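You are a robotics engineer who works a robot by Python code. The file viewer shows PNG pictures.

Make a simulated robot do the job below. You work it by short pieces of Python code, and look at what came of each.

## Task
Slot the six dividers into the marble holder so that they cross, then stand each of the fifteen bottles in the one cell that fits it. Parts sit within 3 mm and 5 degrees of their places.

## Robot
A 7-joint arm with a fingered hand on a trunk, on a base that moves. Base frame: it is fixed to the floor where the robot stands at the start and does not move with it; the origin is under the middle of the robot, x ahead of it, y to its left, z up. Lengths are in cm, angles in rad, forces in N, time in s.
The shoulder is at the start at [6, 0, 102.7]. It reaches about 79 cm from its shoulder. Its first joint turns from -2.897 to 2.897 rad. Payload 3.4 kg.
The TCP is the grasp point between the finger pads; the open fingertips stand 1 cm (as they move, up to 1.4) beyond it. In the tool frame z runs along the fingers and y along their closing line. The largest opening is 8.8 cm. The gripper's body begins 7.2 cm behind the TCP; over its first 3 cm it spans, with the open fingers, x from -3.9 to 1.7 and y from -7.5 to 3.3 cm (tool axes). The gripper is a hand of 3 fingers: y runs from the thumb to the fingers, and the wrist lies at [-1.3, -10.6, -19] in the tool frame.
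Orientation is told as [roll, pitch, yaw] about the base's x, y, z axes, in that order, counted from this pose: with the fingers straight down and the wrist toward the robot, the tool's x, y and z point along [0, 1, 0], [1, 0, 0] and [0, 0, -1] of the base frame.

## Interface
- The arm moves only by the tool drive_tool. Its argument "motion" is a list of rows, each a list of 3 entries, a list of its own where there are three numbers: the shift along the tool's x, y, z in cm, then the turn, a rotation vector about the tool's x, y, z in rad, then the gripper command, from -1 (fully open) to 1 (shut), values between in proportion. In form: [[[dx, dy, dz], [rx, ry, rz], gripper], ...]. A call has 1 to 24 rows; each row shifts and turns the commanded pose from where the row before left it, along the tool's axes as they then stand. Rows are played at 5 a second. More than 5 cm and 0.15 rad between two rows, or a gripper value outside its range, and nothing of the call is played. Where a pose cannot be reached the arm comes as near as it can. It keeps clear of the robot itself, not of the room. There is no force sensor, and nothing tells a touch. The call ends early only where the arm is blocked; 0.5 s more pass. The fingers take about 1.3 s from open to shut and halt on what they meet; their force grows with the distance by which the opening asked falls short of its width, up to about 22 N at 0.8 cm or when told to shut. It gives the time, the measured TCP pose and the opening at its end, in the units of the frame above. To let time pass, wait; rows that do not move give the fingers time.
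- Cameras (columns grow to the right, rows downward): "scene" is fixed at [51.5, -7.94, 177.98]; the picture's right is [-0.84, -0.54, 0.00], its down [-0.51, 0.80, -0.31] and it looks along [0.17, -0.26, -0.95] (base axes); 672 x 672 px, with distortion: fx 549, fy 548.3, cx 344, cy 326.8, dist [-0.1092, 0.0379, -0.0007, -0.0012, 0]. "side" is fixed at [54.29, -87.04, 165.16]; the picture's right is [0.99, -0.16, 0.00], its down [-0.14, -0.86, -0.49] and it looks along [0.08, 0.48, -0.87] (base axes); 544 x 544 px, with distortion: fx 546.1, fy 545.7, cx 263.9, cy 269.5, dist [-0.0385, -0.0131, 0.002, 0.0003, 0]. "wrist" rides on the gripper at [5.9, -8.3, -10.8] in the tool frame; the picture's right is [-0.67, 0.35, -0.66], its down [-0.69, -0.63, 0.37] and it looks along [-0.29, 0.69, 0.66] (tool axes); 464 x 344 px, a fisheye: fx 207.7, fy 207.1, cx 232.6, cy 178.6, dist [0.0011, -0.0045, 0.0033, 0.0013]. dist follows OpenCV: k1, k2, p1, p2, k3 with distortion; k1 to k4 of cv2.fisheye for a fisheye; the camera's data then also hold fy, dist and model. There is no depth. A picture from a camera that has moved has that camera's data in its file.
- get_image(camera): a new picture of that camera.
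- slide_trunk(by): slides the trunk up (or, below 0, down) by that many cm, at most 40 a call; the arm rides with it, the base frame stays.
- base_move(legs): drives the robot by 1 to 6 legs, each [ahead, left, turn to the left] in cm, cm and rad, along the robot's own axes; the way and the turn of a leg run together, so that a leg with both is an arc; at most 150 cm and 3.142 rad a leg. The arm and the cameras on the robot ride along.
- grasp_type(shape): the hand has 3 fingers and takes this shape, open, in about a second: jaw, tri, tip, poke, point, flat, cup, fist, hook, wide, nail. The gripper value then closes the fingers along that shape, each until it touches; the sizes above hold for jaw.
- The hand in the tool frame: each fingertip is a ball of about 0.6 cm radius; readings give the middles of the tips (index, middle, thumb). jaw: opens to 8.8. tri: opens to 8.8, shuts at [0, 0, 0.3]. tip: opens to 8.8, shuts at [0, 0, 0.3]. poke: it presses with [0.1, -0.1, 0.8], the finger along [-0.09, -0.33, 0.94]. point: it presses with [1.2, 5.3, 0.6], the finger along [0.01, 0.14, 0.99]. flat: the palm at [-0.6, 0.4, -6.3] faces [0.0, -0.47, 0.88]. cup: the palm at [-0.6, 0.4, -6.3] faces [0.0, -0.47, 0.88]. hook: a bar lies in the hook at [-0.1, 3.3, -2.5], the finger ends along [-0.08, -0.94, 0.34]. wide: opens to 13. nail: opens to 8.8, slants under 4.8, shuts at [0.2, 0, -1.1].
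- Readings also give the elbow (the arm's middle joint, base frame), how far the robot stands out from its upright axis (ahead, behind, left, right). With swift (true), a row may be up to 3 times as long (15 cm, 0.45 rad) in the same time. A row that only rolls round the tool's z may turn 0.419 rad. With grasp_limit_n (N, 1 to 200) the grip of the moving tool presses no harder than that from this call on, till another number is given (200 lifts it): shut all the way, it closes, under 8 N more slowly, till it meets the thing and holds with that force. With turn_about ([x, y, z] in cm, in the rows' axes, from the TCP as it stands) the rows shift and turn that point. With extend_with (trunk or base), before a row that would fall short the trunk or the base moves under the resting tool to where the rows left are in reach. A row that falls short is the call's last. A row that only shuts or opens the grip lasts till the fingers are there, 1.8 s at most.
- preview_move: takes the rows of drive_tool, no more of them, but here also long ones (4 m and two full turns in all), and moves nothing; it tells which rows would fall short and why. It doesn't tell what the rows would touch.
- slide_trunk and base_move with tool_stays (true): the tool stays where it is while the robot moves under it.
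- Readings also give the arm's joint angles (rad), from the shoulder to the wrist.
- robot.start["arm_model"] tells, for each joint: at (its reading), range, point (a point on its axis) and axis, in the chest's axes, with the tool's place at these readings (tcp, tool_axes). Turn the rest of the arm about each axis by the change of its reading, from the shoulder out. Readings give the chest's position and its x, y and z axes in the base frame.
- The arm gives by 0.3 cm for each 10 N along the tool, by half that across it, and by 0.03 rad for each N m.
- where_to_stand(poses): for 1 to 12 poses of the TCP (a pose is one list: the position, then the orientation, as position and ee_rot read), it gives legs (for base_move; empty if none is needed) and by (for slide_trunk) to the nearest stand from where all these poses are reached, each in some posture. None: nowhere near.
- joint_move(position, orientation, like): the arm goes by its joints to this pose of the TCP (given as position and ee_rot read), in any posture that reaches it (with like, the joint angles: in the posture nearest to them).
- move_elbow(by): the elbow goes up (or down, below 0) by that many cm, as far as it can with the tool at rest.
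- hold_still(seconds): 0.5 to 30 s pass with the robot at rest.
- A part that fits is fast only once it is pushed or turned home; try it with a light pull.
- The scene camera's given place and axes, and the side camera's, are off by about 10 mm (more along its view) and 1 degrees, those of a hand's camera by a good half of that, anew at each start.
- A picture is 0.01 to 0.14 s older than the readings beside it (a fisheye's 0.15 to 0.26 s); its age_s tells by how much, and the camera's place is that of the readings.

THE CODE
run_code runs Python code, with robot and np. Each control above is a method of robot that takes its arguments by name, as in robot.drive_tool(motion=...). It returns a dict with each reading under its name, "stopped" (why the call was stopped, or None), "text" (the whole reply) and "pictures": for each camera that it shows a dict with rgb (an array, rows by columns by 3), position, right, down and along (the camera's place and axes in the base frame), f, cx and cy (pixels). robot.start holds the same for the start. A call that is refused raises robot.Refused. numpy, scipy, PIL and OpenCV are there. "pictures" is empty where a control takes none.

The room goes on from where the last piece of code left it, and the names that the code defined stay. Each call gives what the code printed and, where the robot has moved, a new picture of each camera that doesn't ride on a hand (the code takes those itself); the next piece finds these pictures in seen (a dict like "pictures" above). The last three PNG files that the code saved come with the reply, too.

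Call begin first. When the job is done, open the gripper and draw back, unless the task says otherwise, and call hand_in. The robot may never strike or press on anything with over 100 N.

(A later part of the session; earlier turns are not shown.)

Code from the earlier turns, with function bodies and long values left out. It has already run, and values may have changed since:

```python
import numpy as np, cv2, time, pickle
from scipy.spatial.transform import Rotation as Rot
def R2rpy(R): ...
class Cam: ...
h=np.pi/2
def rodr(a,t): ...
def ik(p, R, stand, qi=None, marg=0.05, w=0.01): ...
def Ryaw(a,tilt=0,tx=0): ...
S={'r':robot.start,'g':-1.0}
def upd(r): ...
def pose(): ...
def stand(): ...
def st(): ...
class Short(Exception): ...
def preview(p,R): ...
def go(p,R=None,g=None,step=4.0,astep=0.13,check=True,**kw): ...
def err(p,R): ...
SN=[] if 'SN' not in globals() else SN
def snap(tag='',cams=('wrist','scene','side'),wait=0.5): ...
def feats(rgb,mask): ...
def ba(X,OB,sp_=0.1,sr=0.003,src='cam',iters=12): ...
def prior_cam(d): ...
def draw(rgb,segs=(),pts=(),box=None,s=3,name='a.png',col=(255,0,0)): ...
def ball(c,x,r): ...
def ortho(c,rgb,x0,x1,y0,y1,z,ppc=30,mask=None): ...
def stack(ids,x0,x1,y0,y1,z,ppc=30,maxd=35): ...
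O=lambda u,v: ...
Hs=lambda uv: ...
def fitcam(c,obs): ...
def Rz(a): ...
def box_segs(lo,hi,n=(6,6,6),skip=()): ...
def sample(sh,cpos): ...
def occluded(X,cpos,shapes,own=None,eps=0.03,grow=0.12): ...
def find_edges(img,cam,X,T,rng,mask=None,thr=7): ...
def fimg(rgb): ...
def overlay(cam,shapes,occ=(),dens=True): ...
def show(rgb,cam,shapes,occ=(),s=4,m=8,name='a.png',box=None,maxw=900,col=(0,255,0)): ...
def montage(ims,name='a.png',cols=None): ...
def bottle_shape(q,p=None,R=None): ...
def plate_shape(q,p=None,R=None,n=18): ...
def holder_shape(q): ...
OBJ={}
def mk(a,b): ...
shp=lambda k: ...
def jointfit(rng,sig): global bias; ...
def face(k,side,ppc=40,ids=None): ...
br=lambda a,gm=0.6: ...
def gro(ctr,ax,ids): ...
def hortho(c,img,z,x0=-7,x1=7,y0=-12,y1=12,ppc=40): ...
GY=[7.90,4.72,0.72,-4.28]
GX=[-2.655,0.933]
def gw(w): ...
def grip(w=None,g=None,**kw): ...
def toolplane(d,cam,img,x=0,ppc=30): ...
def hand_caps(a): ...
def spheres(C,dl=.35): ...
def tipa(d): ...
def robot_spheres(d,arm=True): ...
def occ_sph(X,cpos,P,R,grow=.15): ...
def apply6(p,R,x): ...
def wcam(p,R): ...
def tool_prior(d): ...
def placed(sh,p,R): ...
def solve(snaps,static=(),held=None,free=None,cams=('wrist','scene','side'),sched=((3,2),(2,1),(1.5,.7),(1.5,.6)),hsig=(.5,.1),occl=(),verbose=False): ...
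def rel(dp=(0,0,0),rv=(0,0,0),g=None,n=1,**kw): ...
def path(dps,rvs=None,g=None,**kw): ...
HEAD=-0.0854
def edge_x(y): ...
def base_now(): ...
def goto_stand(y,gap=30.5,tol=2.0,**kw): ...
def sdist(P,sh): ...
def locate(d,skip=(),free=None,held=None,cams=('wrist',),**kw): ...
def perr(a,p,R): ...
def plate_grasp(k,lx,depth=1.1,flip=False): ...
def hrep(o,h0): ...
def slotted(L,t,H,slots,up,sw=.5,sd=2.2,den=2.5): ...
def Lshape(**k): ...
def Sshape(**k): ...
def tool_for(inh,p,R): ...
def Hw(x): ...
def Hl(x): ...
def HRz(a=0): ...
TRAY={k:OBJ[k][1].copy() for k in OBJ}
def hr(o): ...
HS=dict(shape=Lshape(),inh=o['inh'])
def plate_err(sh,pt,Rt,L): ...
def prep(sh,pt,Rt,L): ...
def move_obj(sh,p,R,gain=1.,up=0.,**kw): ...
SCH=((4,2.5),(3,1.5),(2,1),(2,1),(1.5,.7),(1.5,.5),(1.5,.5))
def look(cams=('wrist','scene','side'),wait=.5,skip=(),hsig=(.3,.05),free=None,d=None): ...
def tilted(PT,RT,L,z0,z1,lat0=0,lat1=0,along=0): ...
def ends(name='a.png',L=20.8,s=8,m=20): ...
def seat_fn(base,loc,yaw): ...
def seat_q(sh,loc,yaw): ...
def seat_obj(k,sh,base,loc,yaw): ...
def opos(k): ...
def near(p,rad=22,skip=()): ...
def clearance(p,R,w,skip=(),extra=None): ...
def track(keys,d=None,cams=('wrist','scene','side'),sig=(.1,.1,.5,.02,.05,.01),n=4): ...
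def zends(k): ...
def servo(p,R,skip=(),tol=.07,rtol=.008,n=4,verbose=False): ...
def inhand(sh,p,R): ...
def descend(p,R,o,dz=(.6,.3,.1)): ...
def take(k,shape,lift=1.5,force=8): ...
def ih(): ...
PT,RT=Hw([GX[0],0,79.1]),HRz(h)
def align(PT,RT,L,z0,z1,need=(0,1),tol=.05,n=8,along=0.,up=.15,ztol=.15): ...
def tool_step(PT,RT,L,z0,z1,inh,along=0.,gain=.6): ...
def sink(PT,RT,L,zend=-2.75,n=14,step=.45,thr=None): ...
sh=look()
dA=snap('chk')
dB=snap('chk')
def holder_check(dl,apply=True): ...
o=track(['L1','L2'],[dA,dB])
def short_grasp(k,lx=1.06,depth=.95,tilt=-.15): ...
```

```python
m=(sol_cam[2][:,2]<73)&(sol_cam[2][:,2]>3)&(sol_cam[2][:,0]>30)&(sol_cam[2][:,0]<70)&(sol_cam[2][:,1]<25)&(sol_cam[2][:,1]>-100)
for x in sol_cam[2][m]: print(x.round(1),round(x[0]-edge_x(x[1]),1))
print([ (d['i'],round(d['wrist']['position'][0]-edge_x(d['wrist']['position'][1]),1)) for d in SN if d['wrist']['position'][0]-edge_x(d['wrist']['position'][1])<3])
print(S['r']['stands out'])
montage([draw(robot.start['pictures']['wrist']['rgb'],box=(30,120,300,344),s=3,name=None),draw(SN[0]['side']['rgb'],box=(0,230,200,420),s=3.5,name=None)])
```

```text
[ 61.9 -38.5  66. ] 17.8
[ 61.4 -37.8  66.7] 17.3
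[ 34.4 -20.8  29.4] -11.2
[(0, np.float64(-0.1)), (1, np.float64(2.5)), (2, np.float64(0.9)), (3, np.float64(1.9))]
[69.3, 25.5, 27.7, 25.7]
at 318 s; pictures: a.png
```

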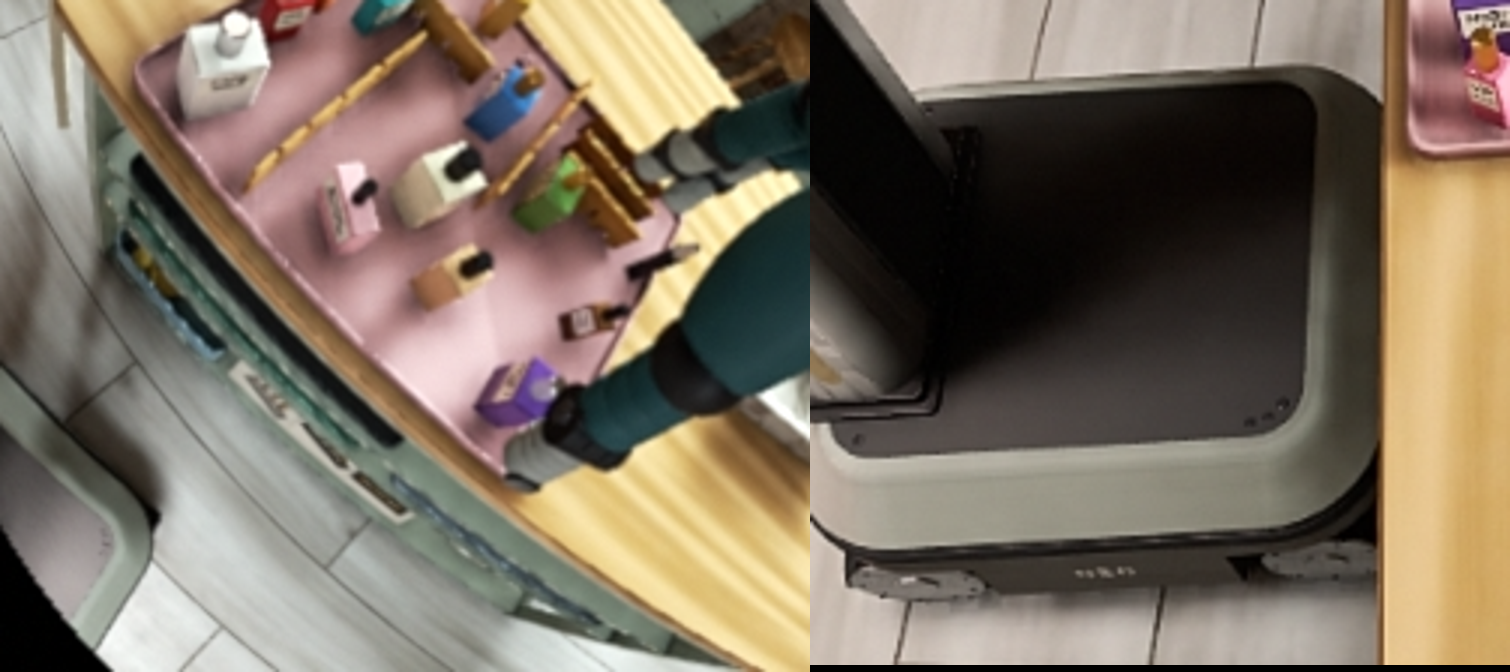

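```python
def fetch_short(k):
    pg,Rg=short_grasp(k)
    p,R=pose()
    if p[2]<95: go([p[0],p[1],96],R)
    go((p[0]-5,p[1]+2,97),Ryaw(0),g=gw(1.5))
    goto_stand(pg[1]-3)
    go(pg+[0,0,15],Rg);go(pg+[0,0,2.2],Rg,step=3)
    d,o=servo(pg+[0,0,2.2],Rg)
    descend(pg,Rg,o)
    for it in range(3):
        d0=snap('pre',cams=('wrist',));o0=locate(d0);e,er=perr(o0['tool'][0],pg,Rg);print(e,er)
        if abs(e[0])<.08 and abs(e[1])<.1 and abs(e[2])<.15: break
        path([-.8*e+[0,0,.15],(0,0,-.15)])
    return d0,o0
d0,o0=fetch_short('S1');st()
s1=placed(Sshape(),shp('S1')['p'],shp('S1')['R'])
show(d0['wrist']['rgb'],wcam(*o0['tool'][0]),[s1],s=5,m=20)
```

```text
servo 0 [ 0.061 -0.009 -0.059] [ 0.003 -0.002  0.   ]
[ 0.043 -0.164 -0.08 ] [ 0.002 -0.001 -0.002]
[-0.03   0.023  0.061] [ 0.001 -0.002 -0.002]
pos [74.65, -5.08, 79.21] rot [-0.148, -0.001, -0.085] w 1.37 q [0.4, 0.944, 0.817, 1.709, -1.772, 0.705, 1.403] base [16.14, -9.02, -0.084] cz 102.65
at 329 s; pictures: scene, side, a.png
```

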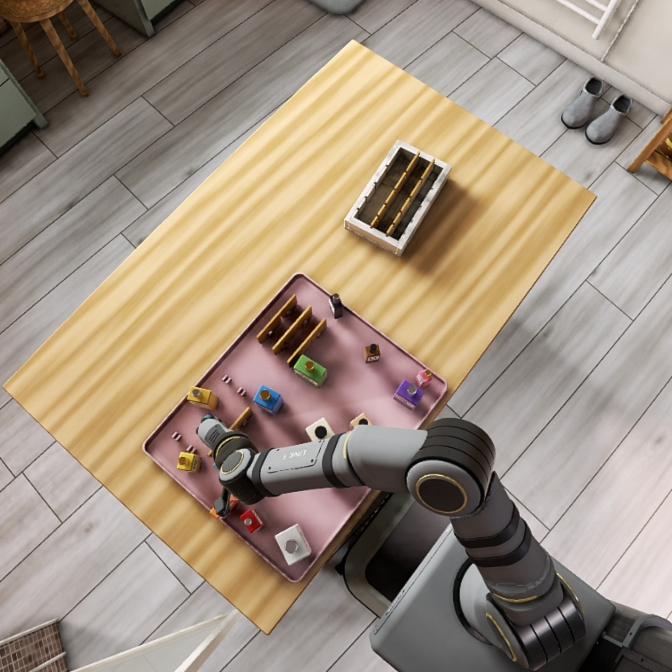

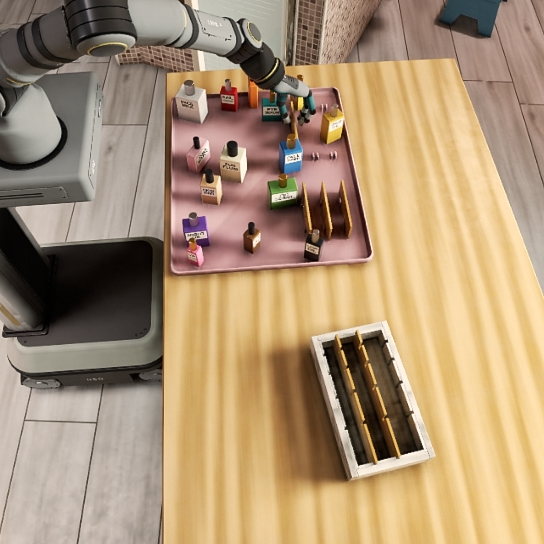

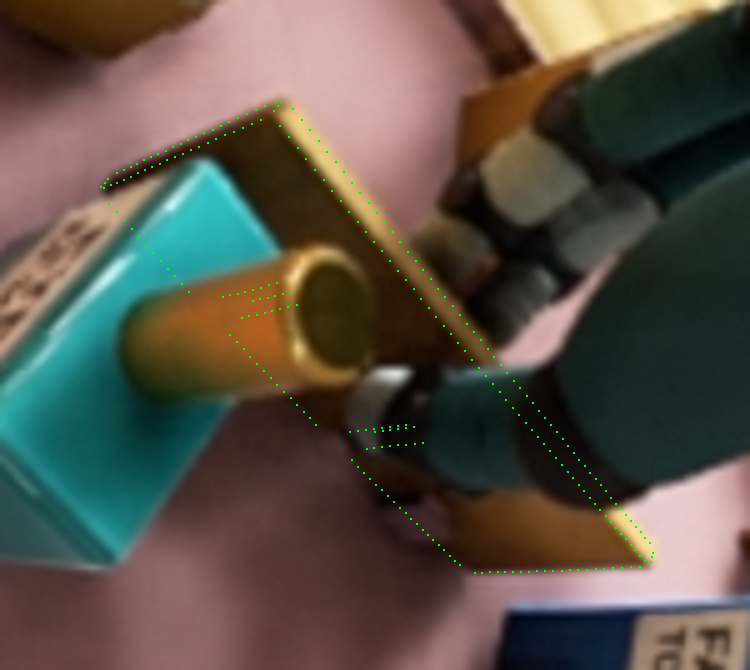

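```python
def carry_short(k,gy):
    sh=take(k,Sshape(),lift=1.8)
    assert abs(Rot.from_matrix(HS['inh'][1]@HS['R0'].T).as_rotvec()).max()<.2 and sh['p'][2]>76.8
    p,R=pose();go(p+[0,0,4],R,step=1.5)
    go(p+[-1,0,14],R,step=2.5);sh=look();ih()
    b=base_now();go((b[0]+52,b[1]+4,96),Ryaw(.7,-.1),step=3,astep=.1)
    PT,RT=Hw([0,gy,79.1]),HRz(np.pi)
    goto_stand(PT[1]-7,gap=28)
    sh=look();ih()
    go(*tool_for(HS['inh'],PT+[0,0,7],RT),step=3,astep=.1);sh=look();prep(sh,PT,RT,11.1)
    go(*tool_for(HS['inh'],PT+[0,0,3],RT),step=2);sh=look();prep(sh,PT,RT,11.1);st()
    return PT,RT
PT,RT=carry_short('S1',GY[0]);sh=HS['o']['held'][0]
show(HS['d']['wrist']['rgb'],wcam(*HS['o']['tool'][0]),[sh,shp('H'),shp('L1'),shp('L2')],s=4,name='a.png',maxw=900)
```

```text
inh [-0.5    0.011  3.853] [ 0.016 -0.001 -0.013] [(52, 0.11), (23, 0.05), (56, 0.15)] w 0.01
  inh [-0.443 -0.114  3.821] [ 0.043  0.018 -0.041] [(68, 0.13), (34, 0.09), (72, 0.18)] w 0.01
  inh [-0.466 -0.092  3.887] [ 0.047  0.012 -0.027] [(81, 0.18), (33, 0.22), (97, 0.18)] w 0.01
  inh [-0.4   -0.165  3.829] [ 0.051  0.021 -0.045] [(77, 0.25), (51, 0.3), (46, 0.3)] w 0.01
along -0.090 lat 0.002 0.210 z 6.91 7.15 roll -0.011 | inh [-0.451 -0.133  3.76 ] [ 0.041  0.001 -0.027] [0.26, 0.24, 0.29, 0.12]
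along 0.118 lat 0.050 -0.051 z 3.19 2.76 roll 0.022 | inh [-0.301 -0.212  3.809] [ 0.062  0.044 -0.04 ] [0.23, 0.19, 0.25, 0.1]
pos [73.84, -57.28, 85.86] rot [-0.154, -0.049, 1.608] w 0.01 q [0.52, 1.487, 1.531, 1.005, -0.848, 1.236, -1.37] base [13.45, -64.93, -0.089] cz 101.62
at 347 s; pictures: scene, side, a.png
```

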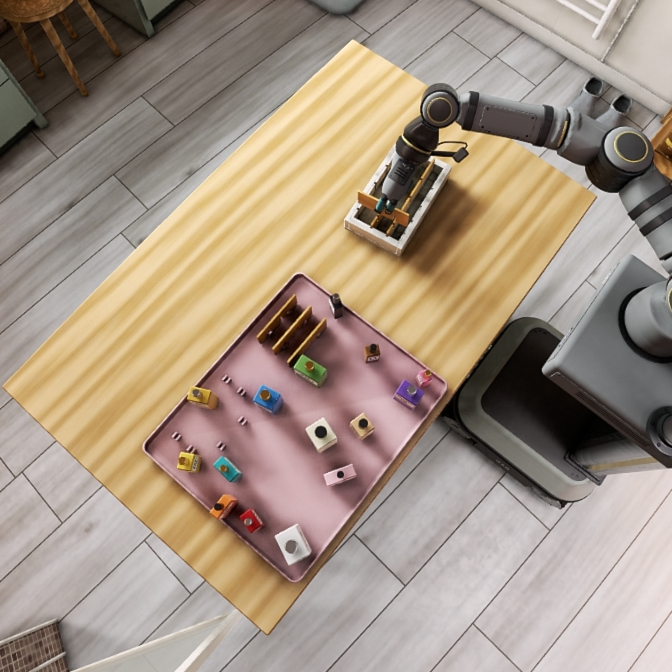

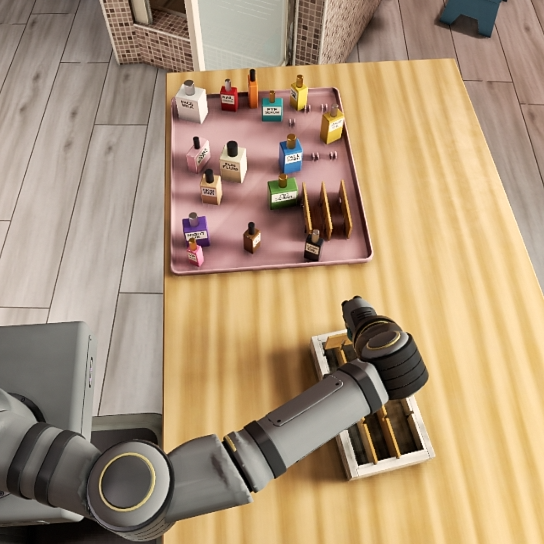

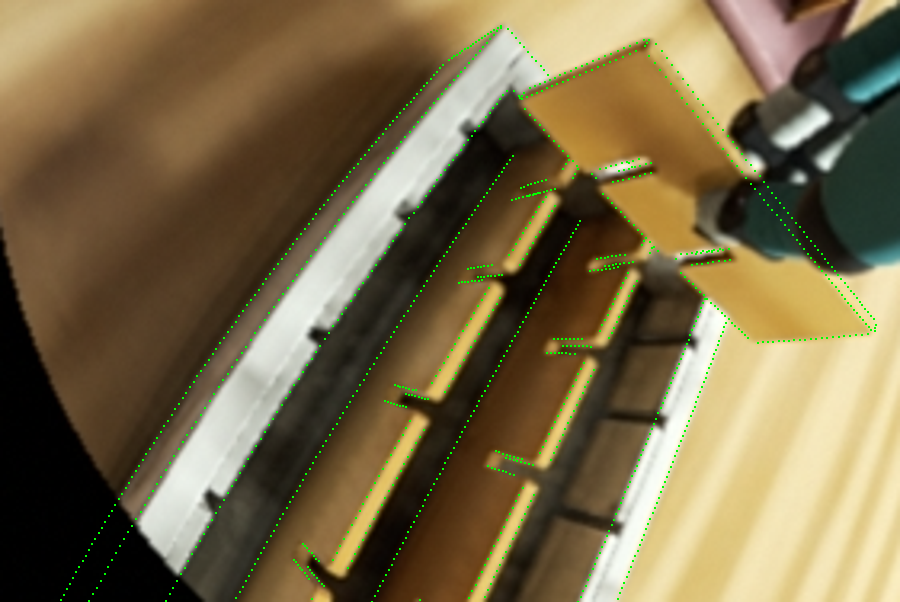

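```python
def sink(PT,RT,L,zend=-2.75,n=10,step=.45,thr=None):
    thr=thr or .02*L
    sh=HS['o']['held'][0];e=plate_err(sh,PT,RT,L);stall=0
    for k in range(n):
        dz=e['z'][0]-e['z'][1];zm=np.mean(e['z'])
        if zm<zend+.12 and abs(dz)<2*thr: return True
        lat=-.6*(np.mean(e['lat'])-3.5*e['roll']);pin=HS['inh'][0][2]
        if abs(dz)>thr:
            th=np.clip(dz/L*.6,-.02,.02)
            path([RT@[-np.sign(dz)*.08,lat,.15],(0,0,-.2)],[RT@[0,th,0],(0,0,0)]);want=0
        else:
            want=max(-step,zend-zm);path([RT@[-.6*e['along']-.03*dz/thr,lat,want]],[RT@[0,dz/L*.6,0]])
        sh=look();e=prep(sh,PT,RT,L)
        if want<-.25 and np.mean(e['z'])-zm>want*.35: print('stalled');return False
    return False
def enter_short(PT,RT,L=11.1):
    e=align(PT,RT,L,1.75,1.75,tol=.09,ztol=.25)
    e=align(PT,RT,L,.9,.9,tol=.12,ztol=.25,up=0)
    e=align(PT,RT,L,.22,.22,tol=.06,up=.12)
    rel((0,0,-max(e['z'])-.35));sh=look();e=prep(sh,PT,RT,L)
    return max(e['z'])<-.15
ok=enter_short(PT,RT);print(ok)
if ok: print(sink(PT,RT,11.1,zend=-2.1))
sh=HS['o']['held'][0]
show(HS['d']['wrist']['rgb'],wcam(*HS['o']['tool'][0]),[sh],occ=[shp('H'),shp('L1'),shp('L2')],s=5,m=25,name='a.png',maxw=800)
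```

```text
along -0.074 lat -0.200 0.101 z 1.68 1.92 roll -0.017 | inh [-0.414 -0.186  3.793] [ 0.042  0.008 -0.01 ] [0.24, 0.23, 0.23, 0.33]
along -0.045 lat -0.058 -0.046 z 1.72 1.79 roll -0.009 | inh [-0.414 -0.188  3.795] [ 0.042  0.008 -0.01 ] [0.25, 0.21, 0.19, 0.33]
along 0.068 lat -0.002 -0.002 z 0.89 0.86 roll -0.005 | inh [-0.407 -0.197  3.784] [ 0.041  0.009 -0.011] [0.28, 0.16, 0.19, 0.24]
along -0.032 lat 0.054 -0.146 z 0.85 0.93 roll 0.006 | inh [-0.443 -0.164  3.782] [ 0.042  0.002 -0.03 ] [0.22, 0.19, 0.19, 0.25]
along 0.000 lat 0.043 0.008 z 0.91 0.96 roll -0.005 | inh [-0.449 -0.15   3.779] [ 0.039 -0.    -0.031] [0.3, 0.17, 0.27, 0.13]
along 0.033 lat -0.004 -0.034 z 0.19 0.09 roll 0.002 | inh [-0.426 -0.154  3.777] [ 0.037  0.005 -0.031] [0.28, 0.19, 0.22, 0.08]
along 0.012 lat -0.017 -0.035 z -0.28 -0.36 roll 0.008 | inh [-0.425 -0.18   3.77 ] [ 0.044  0.004 -0.03 ] [0.27, 0.19, 0.15, 0.09]
True
along 0.045 lat 0.051 -0.045 z -0.75 -0.94 roll 0.018 | inh [-0.381 -0.188  3.773] [ 0.057  0.023 -0.04 ] [0.3, 0.21, 0.12, 0.13]
along 0.076 lat -0.003 -0.015 z -1.04 -1.23 roll 0.007 | inh [-0.185 -0.135  3.763] [ 0.046  0.033 -0.028] [0.75, 0.24, 0.16, 0.5]
along 0.166 lat 0.001 0.040 z -1.50 -1.73 roll -0.005 | inh [-0.101 -0.113  3.712] [ 0.031  0.048 -0.023] [0.3, 0.31, 0.15, 0.31]
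along 0.176 lat -0.031 0.015 z -1.50 -1.71 roll -0.021 | inh [-0.036 -0.096  3.695] [ 0.021  0.054 -0.02 ] [0.33, 0.28, 0.16, 0.28]
along 0.151 lat -0.082 0.024 z -2.00 -2.03 roll -0.021 | inh [ 0.04  -0.111  3.671] [ 0.018  0.047 -0.013] [0.4, 0.26, 0.12, 0.21]
True
at 362 s; pictures: scene, side, a.png
```

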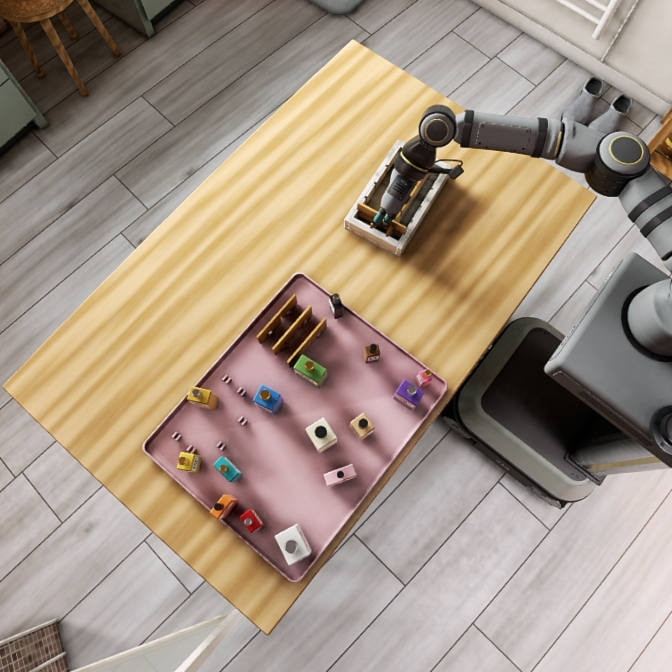

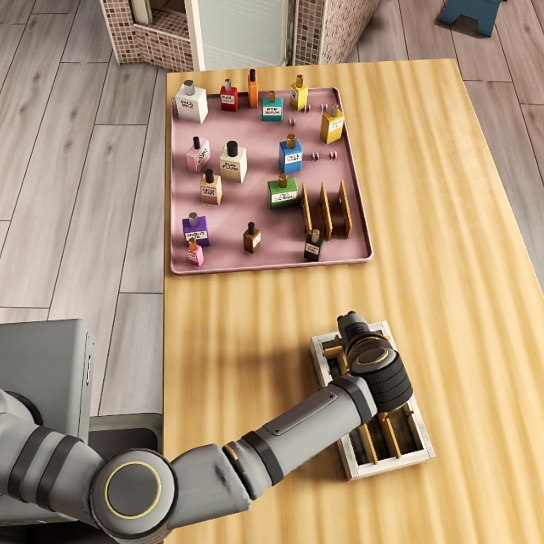

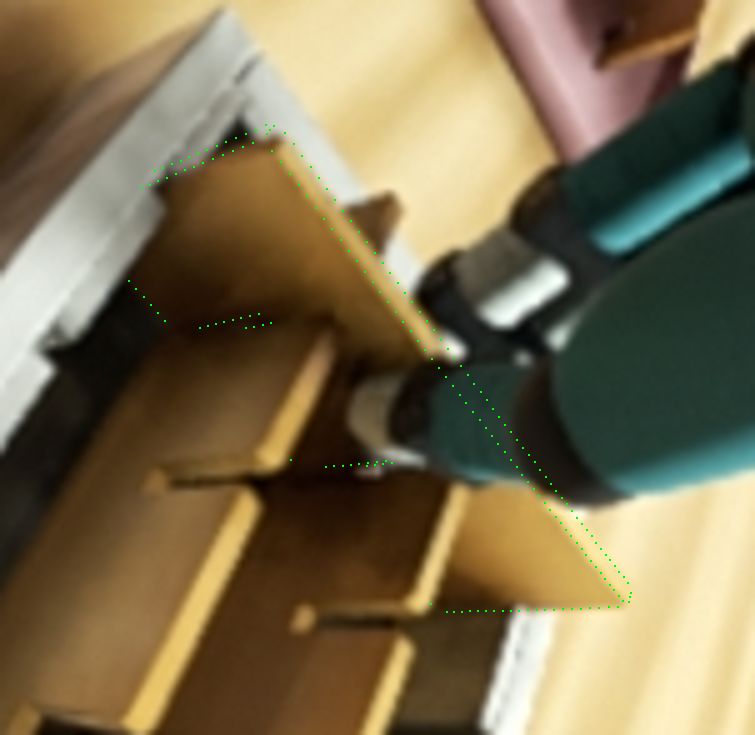

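```python
def release_short(k,gy,RT,back=0.):
    if back: rel(RT@[back,0,0])
    grip(1.3);upd(robot.hold_still(seconds=.5))
    OBJ[k]=[seat_fn(Sshape(),(0,gy,76.2),np.pi),np.zeros(6)]
    rel((0,0,3),n=3);dA=snap('chk')
    p,R=pose();go(p+[-3,-2,5],R);dB=snap('chk')
    go(Hw([-1,gy-4,90]),Ryaw(.5));dC=snap('chk')
    holder_check([dA,dB,dC])
    o=track([k],[dB,dC]);print(k,OBJ[k][1],zends(k),o['stats'])
    show(dC['wrist']['rgb'],wcam(*o['tool'][1]),[shp(x) for x in OBJ if x[0] in 'LHS' and opos(x)[1]<-50],s=4,name='a.png',maxw=800)
release_short('S1',GY[0],RT,back=.15)
```

```text
holder moved [ 0.01  -0.005 -0.001] total [ 0.01  -0.005 -0.001] {('wrist', 'H'): (379, 0.25), ('scene', 'H'): (516, 0.11), ('side', 'H'): (277, 0.17)}
S1 [ 0.137 -0.446  0.067 -0.097 -0.007  0.002] [0.109 0.026] {('wrist', 'st'): (854, 0.22), ('wrist', 'S1'): (142, 0.19), ('scene', 'S1'): (148, 0.18)}
at 370 s; pictures: scene, side, a.png
```

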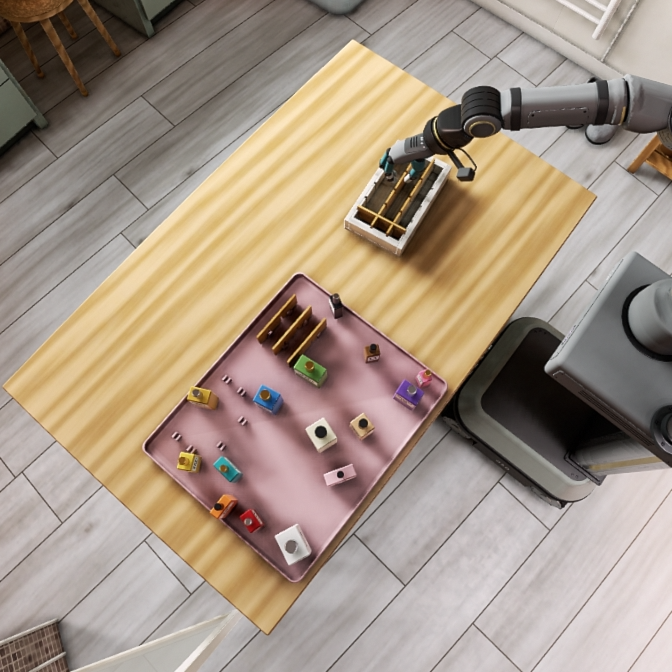

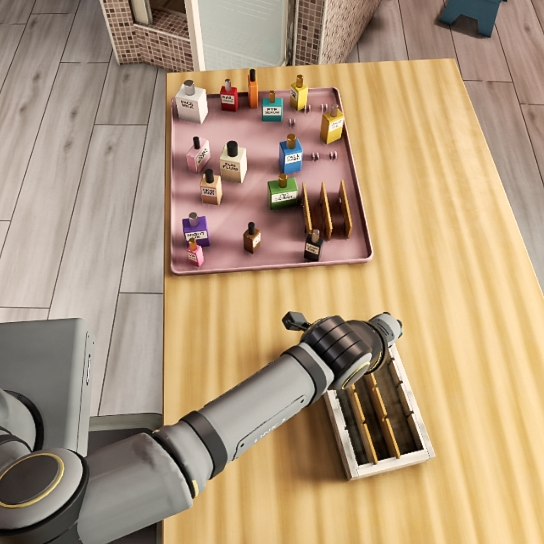

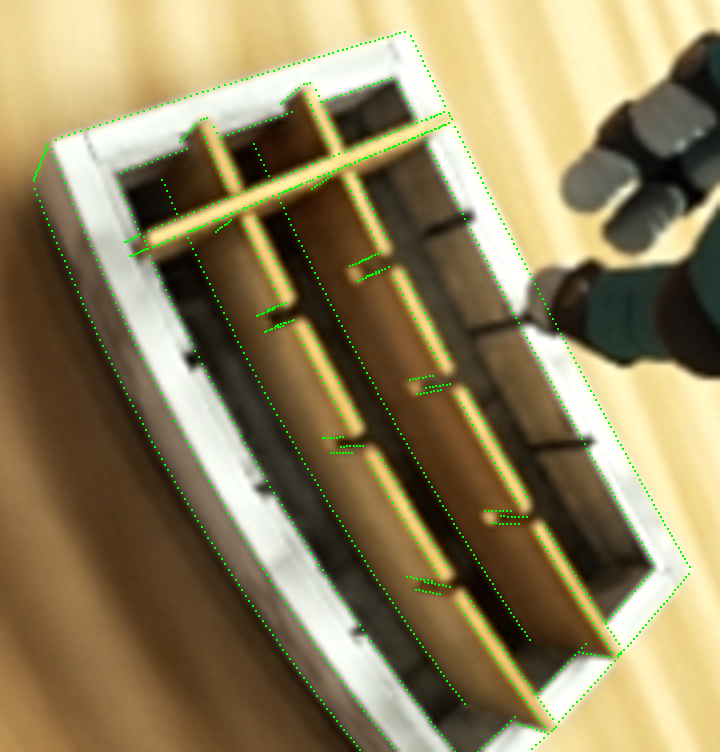

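```python
OBJ['S1'][1]=np.zeros(6);o=track(['S1'],SN[-2:],sig=(.03,.05,.5,1e-6,.05,.005));print(OBJ['S1'][1],zends('S1'))
_t=track
def track(keys,d=None,cams=('wrist','scene','side'),sig=(.03,.05,.5,1e-6,.05,.005),n=4): return _t(keys,d,cams,sig,n)
def sink(PT,RT,L,zend=-2.75,n=10,step=.45,thr=None):
    thr=thr or .028*L
    sh=HS['o']['held'][0];e=plate_err(sh,PT,RT,L)
    for k in range(n):
        dz=e['z'][0]-e['z'][1];zm=np.mean(e['z'])
        if zm<zend+.15 and abs(dz)<2*thr: return True
        lat=-.6*(np.mean(e['lat'])-3.5*e['roll'])
        if abs(dz)>thr:
            th=np.clip(dz/L*.6,-.02,.02)
            path([RT@[-np.sign(dz)*.08,lat,.15],(0,0,-.2)],[RT@[0,th,0],(0,0,0)]);want=0
        else:
            want=max(-step,zend-zm);path([RT@[np.clip(-.4*e['along'],-.02,.02),lat,want]],[RT@[0,dz/L*.4,0]])
        sh=look();e=prep(sh,PT,RT,L)
        if want<-.25 and np.mean(e['z'])-zm>want*.35: print('stalled');return False
    return False
d0,o0=fetch_short('S2');print(clearance(*o0['tool'][0],1.5,skip=('S2',)))
assert np.abs(perr(o0['tool'][0],*short_grasp('S2'))[0]).max()<.2
PT,RT=carry_short('S2',GY[1]);sh=HS['o']['held'][0]
show(HS['d']['wrist']['rgb'],wcam(*HS['o']['tool'][0]),[sh],s=4,m=40,name='a.png',maxw=700)
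```

```text
[ 0.082 -0.028  0.061  0.    -0.003  0.003] [0.079 0.042]
  servo 1 [0.038 0.06  0.017] [ 0.003 -0.003  0.001]
[-0.023  0.141 -0.082] [ 0.003 -0.002  0.   ]
[ 0.078 -0.03  -0.022] [ 0.003 -0.001  0.   ]
[(0.6, 'green'), (0.98, 'S3'), (4.07, 'cream')]
  inh [-0.477 -0.157  3.777] [-0.004  0.005 -0.017] [(46, 0.11), (29, 0.33), (61, 0.14)] w 0.01
  inh [-0.639 -0.228  3.608] [-0.021 -0.017 -0.074] [(51, 0.32), (14, 0.35), (69, 0.37)] w 0.01
  inh [-0.54  -0.33   3.758] [ 0.061 -0.002 -0.124] [(88, 0.21), (33, 0.26), (77, 0.13)] w 0.01
  inh [-0.537 -0.372  3.786] [ 0.073 -0.004 -0.113] [(88, 0.32), (57, 0.22), (43, 0.36)] w 0.01
along 0.036 lat -0.075 0.212 z 7.11 7.07 roll 0.006 | inh [-0.55  -0.403  3.733] [ 0.08  -0.002 -0.093] [0.24, 0.18, 0.24, 0.26]
along 0.109 lat 0.010 -0.043 z 2.99 3.01 roll 0.006 | inh [-0.534 -0.436  3.717] [ 0.085 -0.002 -0.095] [0.27, 0.17, 0.28, 0.25]
pos [73.85, -60.37, 85.71] rot [-0.143, -0.092, 1.556] w 0.01 q [0.562, 1.48, 1.484, 1.035, -0.775, 1.171, -1.36] base [13.21, -68.13, -0.079] cz 102.09
at 399 s; pictures: scene, side, a.png
```

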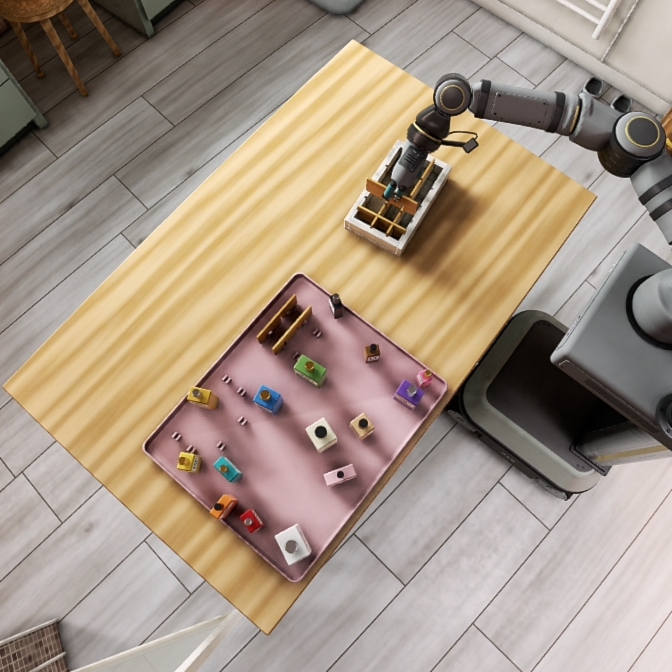

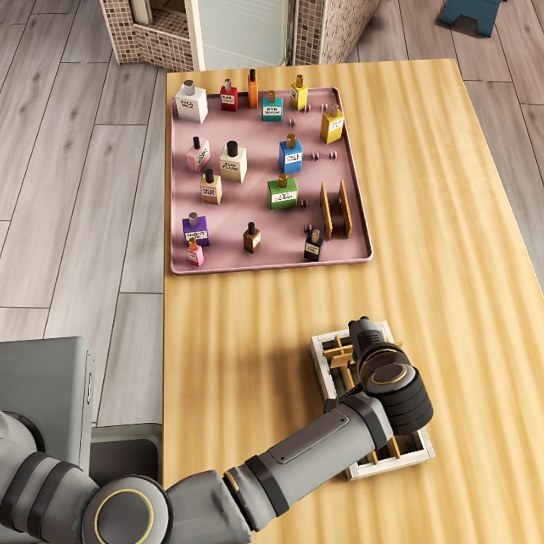

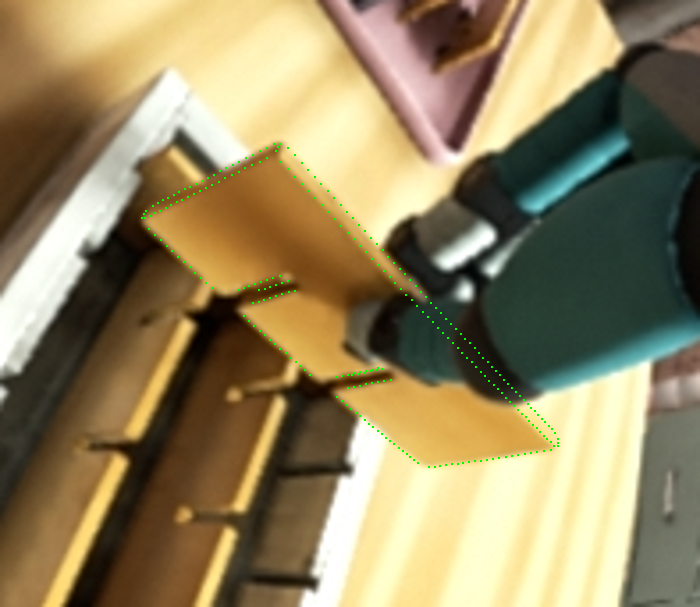

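```python
def finish_short(k,gy):
    ok=enter_short(PT,RT);print(ok)
    if ok: ok=sink(PT,RT,11.1,zend=-2.1)
    if ok: release_short(k,gy,RT)
    else: show(HS['d']['wrist']['rgb'],wcam(*HS['o']['tool'][0]),HS['o']['held'],s=5,m=25,name='a.png',maxw=800)
    return ok
finish_short('S2',GY[1])
```

```text
along -0.023 lat 0.051 0.011 z 1.77 1.74 roll 0.000 | inh [-0.53  -0.438  3.719] [ 0.087 -0.002 -0.094] [0.29, 0.16, 0.2, 0.19]
along 0.026 lat 0.246 -0.316 z 0.88 0.78 roll -0.007 | inh [-0.51  -0.419  3.711] [ 0.073  0.007 -0.14 ] [0.33, 0.22, 0.2, 0.15]
along 0.027 lat -0.020 0.105 z 0.92 0.95 roll -0.000 | inh [-0.523 -0.435  3.692] [ 0.077  0.005 -0.118] [0.31, 0.19, 0.24, 0.21]
along -0.063 lat -0.016 0.013 z 0.19 0.18 roll 0.009 | inh [-0.542 -0.436  3.707] [ 0.083  0.    -0.117] [0.3, 0.21, 0.16, 0.23]
along -0.029 lat -0.103 0.027 z 0.34 0.35 roll 0.007 | inh [-0.541 -0.461  3.71 ] [ 0.093 -0.    -0.11 ] [0.31, 0.18, 0.21, 0.23]
along -0.033 lat -0.108 0.191 z 0.21 0.22 roll 0.011 | inh [-0.549 -0.449  3.732] [ 0.102 -0.003 -0.087] [0.32, 0.16, 0.2, 0.29]
along 0.013 lat 0.151 -0.126 z 0.18 0.18 roll -0.005 | inh [-0.542 -0.44   3.725] [ 0.091  0.004 -0.12 ] [0.36, 0.19, 0.23, 0.15]
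along 0.034 lat 0.029 -0.034 z 0.27 0.20 roll -0.003 | inh [-0.534 -0.454  3.703] [ 0.091  0.004 -0.121] [0.29, 0.2, 0.27, 0.16]
along 0.081 lat 0.072 0.032 z -0.38 -0.49 roll -0.006 | inh [-0.506 -0.449  3.694] [ 0.088  0.006 -0.118] [0.31, 0.24, 0.24, 0.25]
True
along 0.017 lat -0.005 0.022 z -0.81 -0.92 roll -0.003 | inh [-0.477 -0.41   3.812] [ 0.096  0.012 -0.112] [0.56, 0.21, 0.14, 0.22]
along 0.117 lat -0.038 0.011 z -1.29 -1.38 roll -0.011 | inh [-0.459 -0.426  3.75 ] [ 0.087  0.012 -0.109] [0.39, 0.2, 0.17, 0.21]
along 0.061 lat -0.052 -0.005 z -1.77 -1.77 roll -0.004 | inh [-0.426 -0.487  3.679] [ 0.091  0.016 -0.11 ] [0.38, 0.19, 0.17, 0.31]
along 0.092 lat -0.024 -0.026 z -2.06 -2.18 roll 0.007 | inh [-0.388 -0.511  3.685] [ 0.101  0.026 -0.116] [0.39, 0.18, 0.19, 0.25]
holder moved [ 0.011  0.001 -0.   ] total [ 0.011  0.001 -0.   ] {('wrist', 'H'): (407, 0.24), ('scene', 'H'): (555, 0.12), ('side', 'H'): (201, 0.16)}
S2 [ 0.065  0.005  0.052  0.    -0.002 -0.001] [0.063 0.04 ] {('wrist', 'st'): (928, 0.2), ('wrist', 'S2'): (134, 0.2), ('scene', 'S2'): (172, 0.15)}
at 421 s; pictures: scene, side, a.png
```

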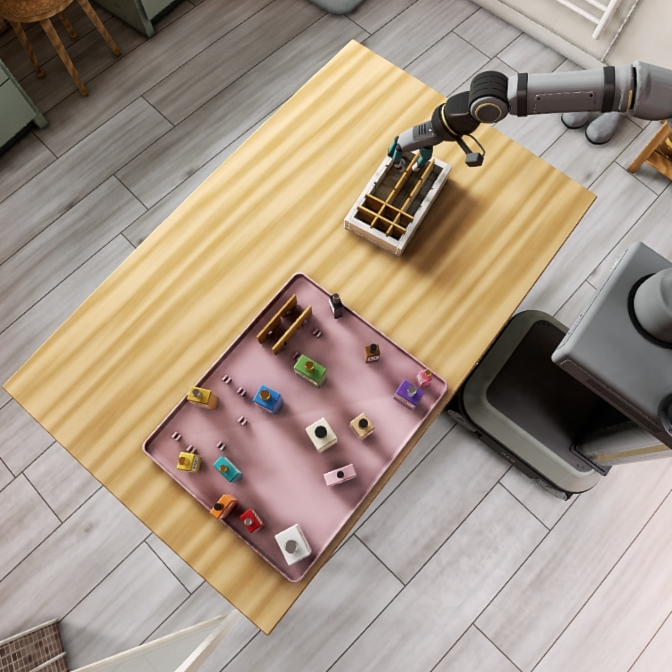

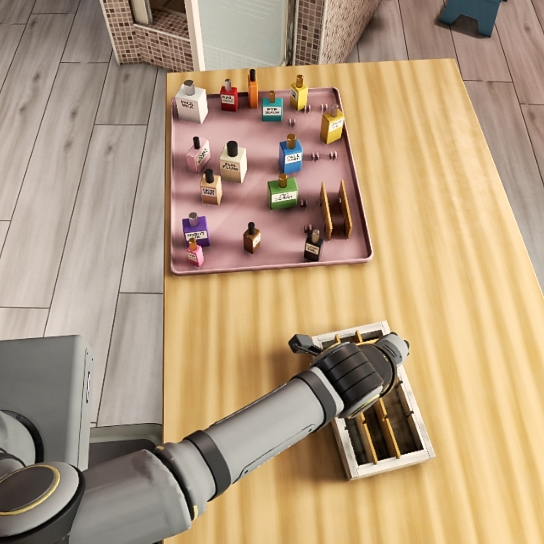

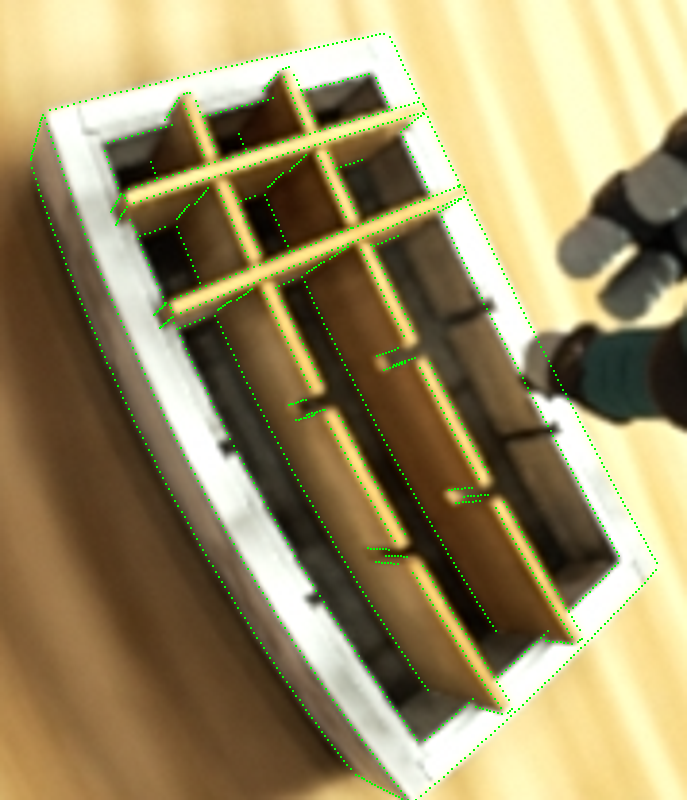

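```python
d0,o0=fetch_short('S3');print(clearance(*o0['tool'][0],1.5,skip=('S3',)))
assert np.abs(perr(o0['tool'][0],*short_grasp('S3'))[0]).max()<.2
PT,RT=carry_short('S3',GY[2])
finish_short('S3',GY[2])
```

```text
servo 2 [-0.019 -0.058 -0.071] [ 0.    -0.003 -0.   ]
[0.064 0.032 0.07 ] [-0.002 -0.003 -0.001]
[(1.05, 'S4'), (2.48, 'green'), (4.67, 'blue')]
  inh [-0.594 -0.074  3.821] [ 0.045 -0.008 -0.014] [(74, 0.24), (31, 0.37), (84, 0.18)] w 0.01
  inh [-0.596 -0.159  3.83 ] [ 0.069 -0.007 -0.043] [(88, 0.16), (30, 0.31), (81, 0.14)] w 0.01
  inh [-0.588 -0.129  3.846] [ 0.063 -0.012 -0.029] [(83, 0.16), (32, 0.37), (83, 0.22)] w 0.01
  inh [-0.498 -0.106  3.87 ] [ 0.054  0.015 -0.063] [(86, 0.31), (57, 0.15), (31, 0.23)] w 0.01
along 0.030 lat 0.013 -0.021 z 7.15 7.03 roll -0.008 | inh [-0.463 -0.083  3.852] [ 0.04   0.026 -0.067] [0.23, 0.22, 0.24, 0.27]
along 0.147 lat -0.032 0.208 z 2.83 2.83 roll -0.002 | inh [-0.435 -0.099  3.838] [ 0.046  0.024 -0.044] [0.28, 0.21, 0.22, 0.28]
pos [74.14, -64.67, 85.64] rot [-0.176, -0.056, 1.574] w 0.01 q [0.539, 1.412, 1.36, 1.026, -0.667, 1.119, -1.435] base [13.18, -71.99, -0.074] cz 102.67
along 0.003 lat -0.094 -0.039 z 1.83 1.83 roll -0.000 | inh [-0.431 -0.107  3.826] [ 0.047  0.024 -0.044] [0.27, 0.2, 0.23, 0.25]
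along -0.035 lat 0.071 0.024 z 1.74 1.80 roll -0.007 | inh [-0.482 -0.088  3.837] [ 0.039  0.018 -0.051] [0.31, 0.17, 0.22, 0.17]
along 0.040 lat -0.036 -0.025 z 0.82 0.80 roll 0.004 | inh [-0.492 -0.115  3.829] [ 0.045  0.017 -0.047] [0.3, 0.17, 0.22, 0.17]
along -0.015 lat 0.069 0.028 z 0.22 0.18 roll -0.008 | inh [-0.485 -0.056  3.86 ] [ 0.033  0.02  -0.05 ] [0.26, 0.24, 0.2, 0.18]
along -0.038 lat 0.039 -0.005 z 0.25 0.28 roll 0.001 | inh [-0.49  -0.069  3.851] [ 0.035  0.018 -0.05 ] [0.25, 0.19, 0.21, 0.23]
along -0.052 lat -0.042 -0.001 z -0.40 0.05 roll 0.009 | inh [-0.594 -0.093  3.774] [ 0.044 -0.02  -0.043] [0.28, 0.17, 0.16, 0.31]
False
at 458 s; pictures: scene, side, a.png
```

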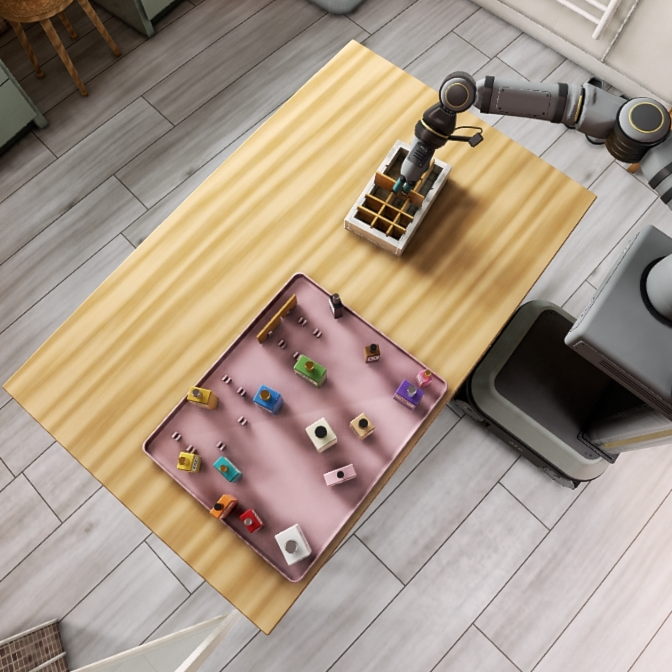

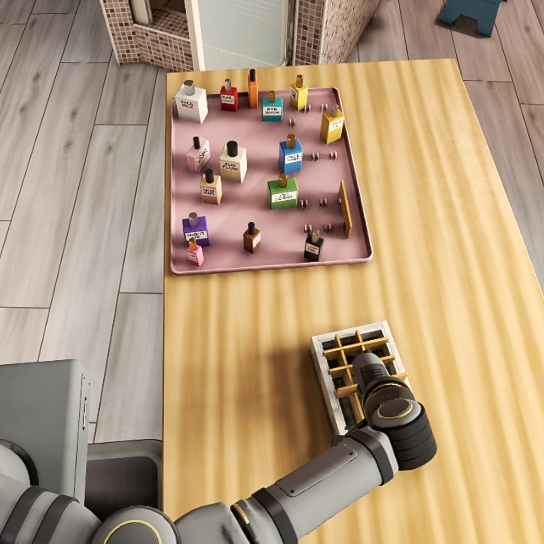

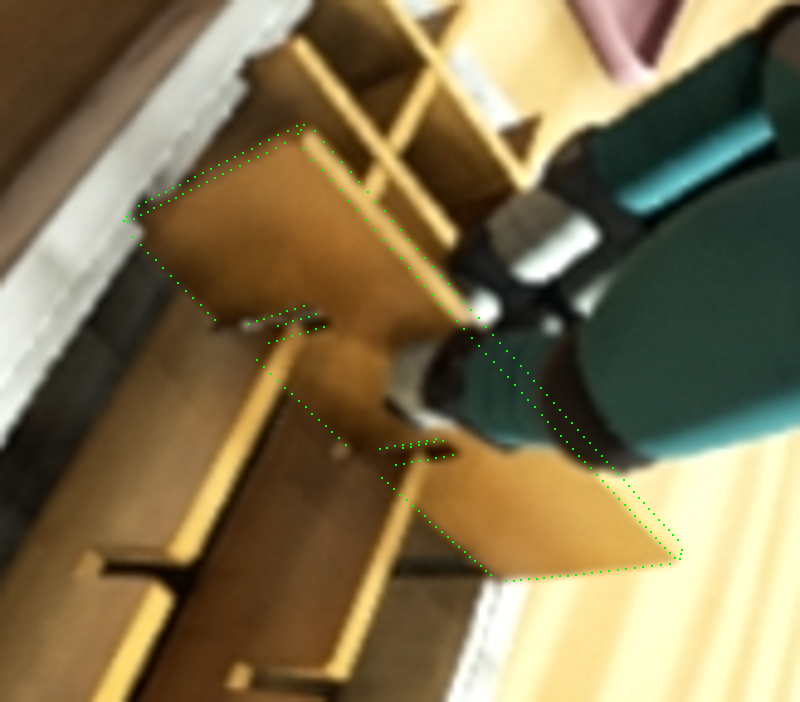

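```python
path([RT@[.12,0,.15],(0,0,-.2)]);sh=look();e=prep(sh,PT,RT,11.1)
if max(e['z'])>-.15: rel((0,0,-.15));sh=look();e=prep(sh,PT,RT,11.1)
if max(e['z'])<-.15:
    PT=PT+RT@[.05,0,0]
    if sink(PT,RT,11.1,zend=-2.1): release_short('S3',GY[2],RT)
```

```text
along -0.059 lat -0.021 0.065 z -0.56 0.04 roll 0.025 | inh [-0.673 -0.15   3.77 ] [ 0.06  -0.034 -0.042] [0.25, 0.24, 0.15, 0.31]
along -0.066 lat -0.022 0.073 z -0.72 0.05 roll 0.017 | inh [-0.69  -0.097  3.766] [ 0.051 -0.048 -0.04 ] [0.26, 0.21, 0.19, 0.26]
at 460 s; pictures: scene, side
```

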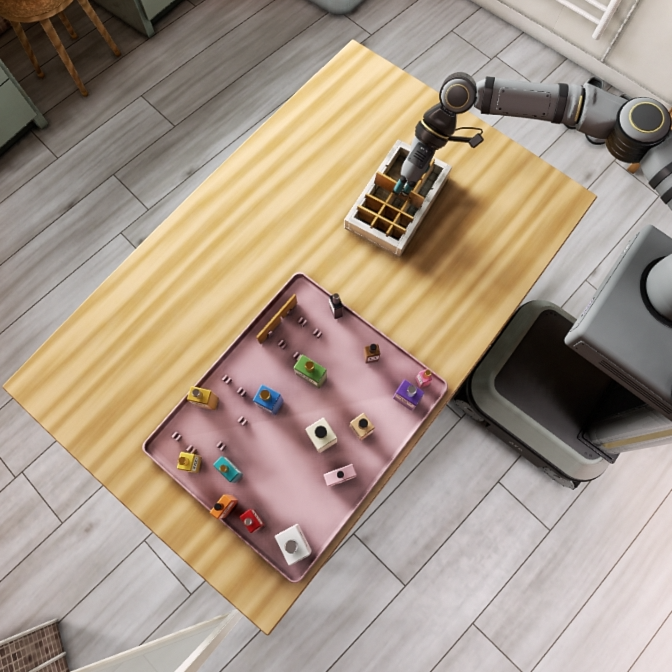

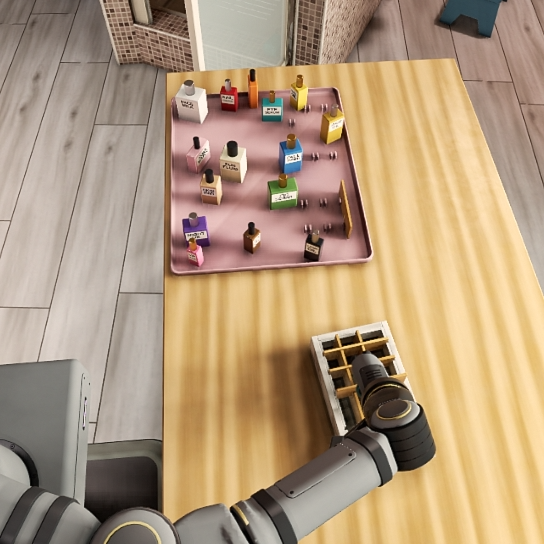

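```python
rel((0,0,.7));sh=look();e=prep(sh,PT,RT,11.1)
PT=Hw([0,GY[2],79.1])+RT@[.05,0,0]
def final_enter(PT,RT,L=11.1,tries=3):
    for t in range(tries):
        e=align(PT,RT,L,.25,.25,tol=.06,up=.12)
        rel((0,0,-max(e['z'])-.35));sh=look();e=prep(sh,PT,RT,L)
        if max(e['z'])<-.15: return True
        print('caught, lifting');rel((0,0,.55));sh=look();e=prep(sh,PT,RT,L)
    return False
def enter_short(PT,RT,L=11.1):
    e=align(PT,RT,L,1.75,1.75,tol=.09,ztol=.25)
    e=align(PT,RT,L,.9,.9,tol=.12,ztol=.25,up=0)
    return final_enter(PT,RT,L)
if final_enter(PT,RT):
    if sink(PT,RT,11.1,zend=-2.1): release_short('S3',GY[2],RT)
```

```text
along 0.051 lat -0.009 0.064 z 0.13 0.21 roll 0.027 | inh [-0.532 -0.124  3.843] [ 0.062  0.013 -0.044] [0.26, 0.22, 0.22, 0.2]
along -0.028 lat 0.023 0.108 z 0.25 0.28 roll 0.008 | inh [-0.533 -0.117  3.831] [ 0.062  0.016 -0.043] [0.33, 0.21, 0.25, 0.26]
along -0.037 lat -0.178 0.356 z 0.14 0.41 roll 0.001 | inh [-0.585 -0.224  3.752] [ 0.07  -0.012  0.005] [0.35, 0.22, 0.2, 0.16]
along -0.041 lat -0.088 0.083 z 0.15 0.34 roll -0.002 | inh [-0.636 -0.206  3.745] [ 0.066 -0.024  0.008] [0.26, 0.26, 0.2, 0.19]
along 0.080 lat 0.213 -0.171 z 0.36 0.10 roll 0.005 | inh [-0.527 -0.186  3.799] [ 0.07   0.005 -0.034] [0.28, 0.25, 0.21, 0.15]
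along 0.018 lat 0.073 -0.113 z 0.25 0.21 roll 0.004 | inh [-0.528 -0.18   3.802] [ 0.068  0.005 -0.034] [0.25, 0.19, 0.22, 0.2]
along -0.043 lat -0.163 0.210 z 0.32 0.24 roll -0.008 | inh [-0.476 -0.199  3.799] [0.066 0.014 0.001] [0.23, 0.18, 0.22, 0.18]
along 0.007 lat -0.157 0.082 z 0.21 0.13 roll -0.015 | inh [-0.485 -0.184  3.818] [0.061 0.014 0.015] [0.25, 0.2, 0.23, 0.2]
along 0.013 lat -0.006 0.059 z 0.23 0.25 roll 0.001 | inh [-0.478 -0.183  3.812] [0.061 0.013 0.017] [0.24, 0.2, 0.21, 0.18]
along -0.011 lat -0.006 -0.016 z -0.37 -0.38 roll 0.003 | inh [-0.48  -0.193  3.809] [0.062 0.015 0.011] [0.29, 0.15, 0.2, 0.27]
along 0.067 lat 0.004 -0.050 z -0.79 -0.77 roll -0.002 | inh [-0.476 -0.17   3.802] [0.056 0.013 0.007] [0.3, 0.19, 0.13, 0.25]
along 0.018 lat 0.022 -0.015 z -1.23 -1.24 roll -0.007 | inh [-0.447 -0.171  3.786] [0.052 0.017 0.011] [0.35, 0.19, 0.14, 0.34]
along -0.016 lat -0.041 -0.016 z -1.72 -1.67 roll 0.007 | inh [-0.496 -0.165  3.857] [0.067 0.011 0.014] [0.55, 0.16, 0.18, 0.2]
along 0.014 lat 0.005 -0.045 z -2.10 -2.09 roll -0.004 | inh [-0.447 -0.182  3.781] [0.054 0.014 0.01 ] [0.44, 0.14, 0.17, 0.33]
holder moved [ 0.013  0.001 -0.   ] total [ 0.013  0.001 -0.   ] {('wrist', 'H'): (433, 0.24), ('scene', 'H'): (560, 0.12), ('side', 'H'): (254, 0.14)}
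S3 [ 0.051 -0.002  0.057  0.     0.002 -0.002] [0.043 0.07 ] {('wrist', 'st'): (1009, 0.2), ('wrist', 'S3'): (136, 0.26), ('scene', 'S3'): (176, 0.17), ('side', 'S3'): (12, 0.37)}
at 485 s; pictures: scene, side, a.png
```

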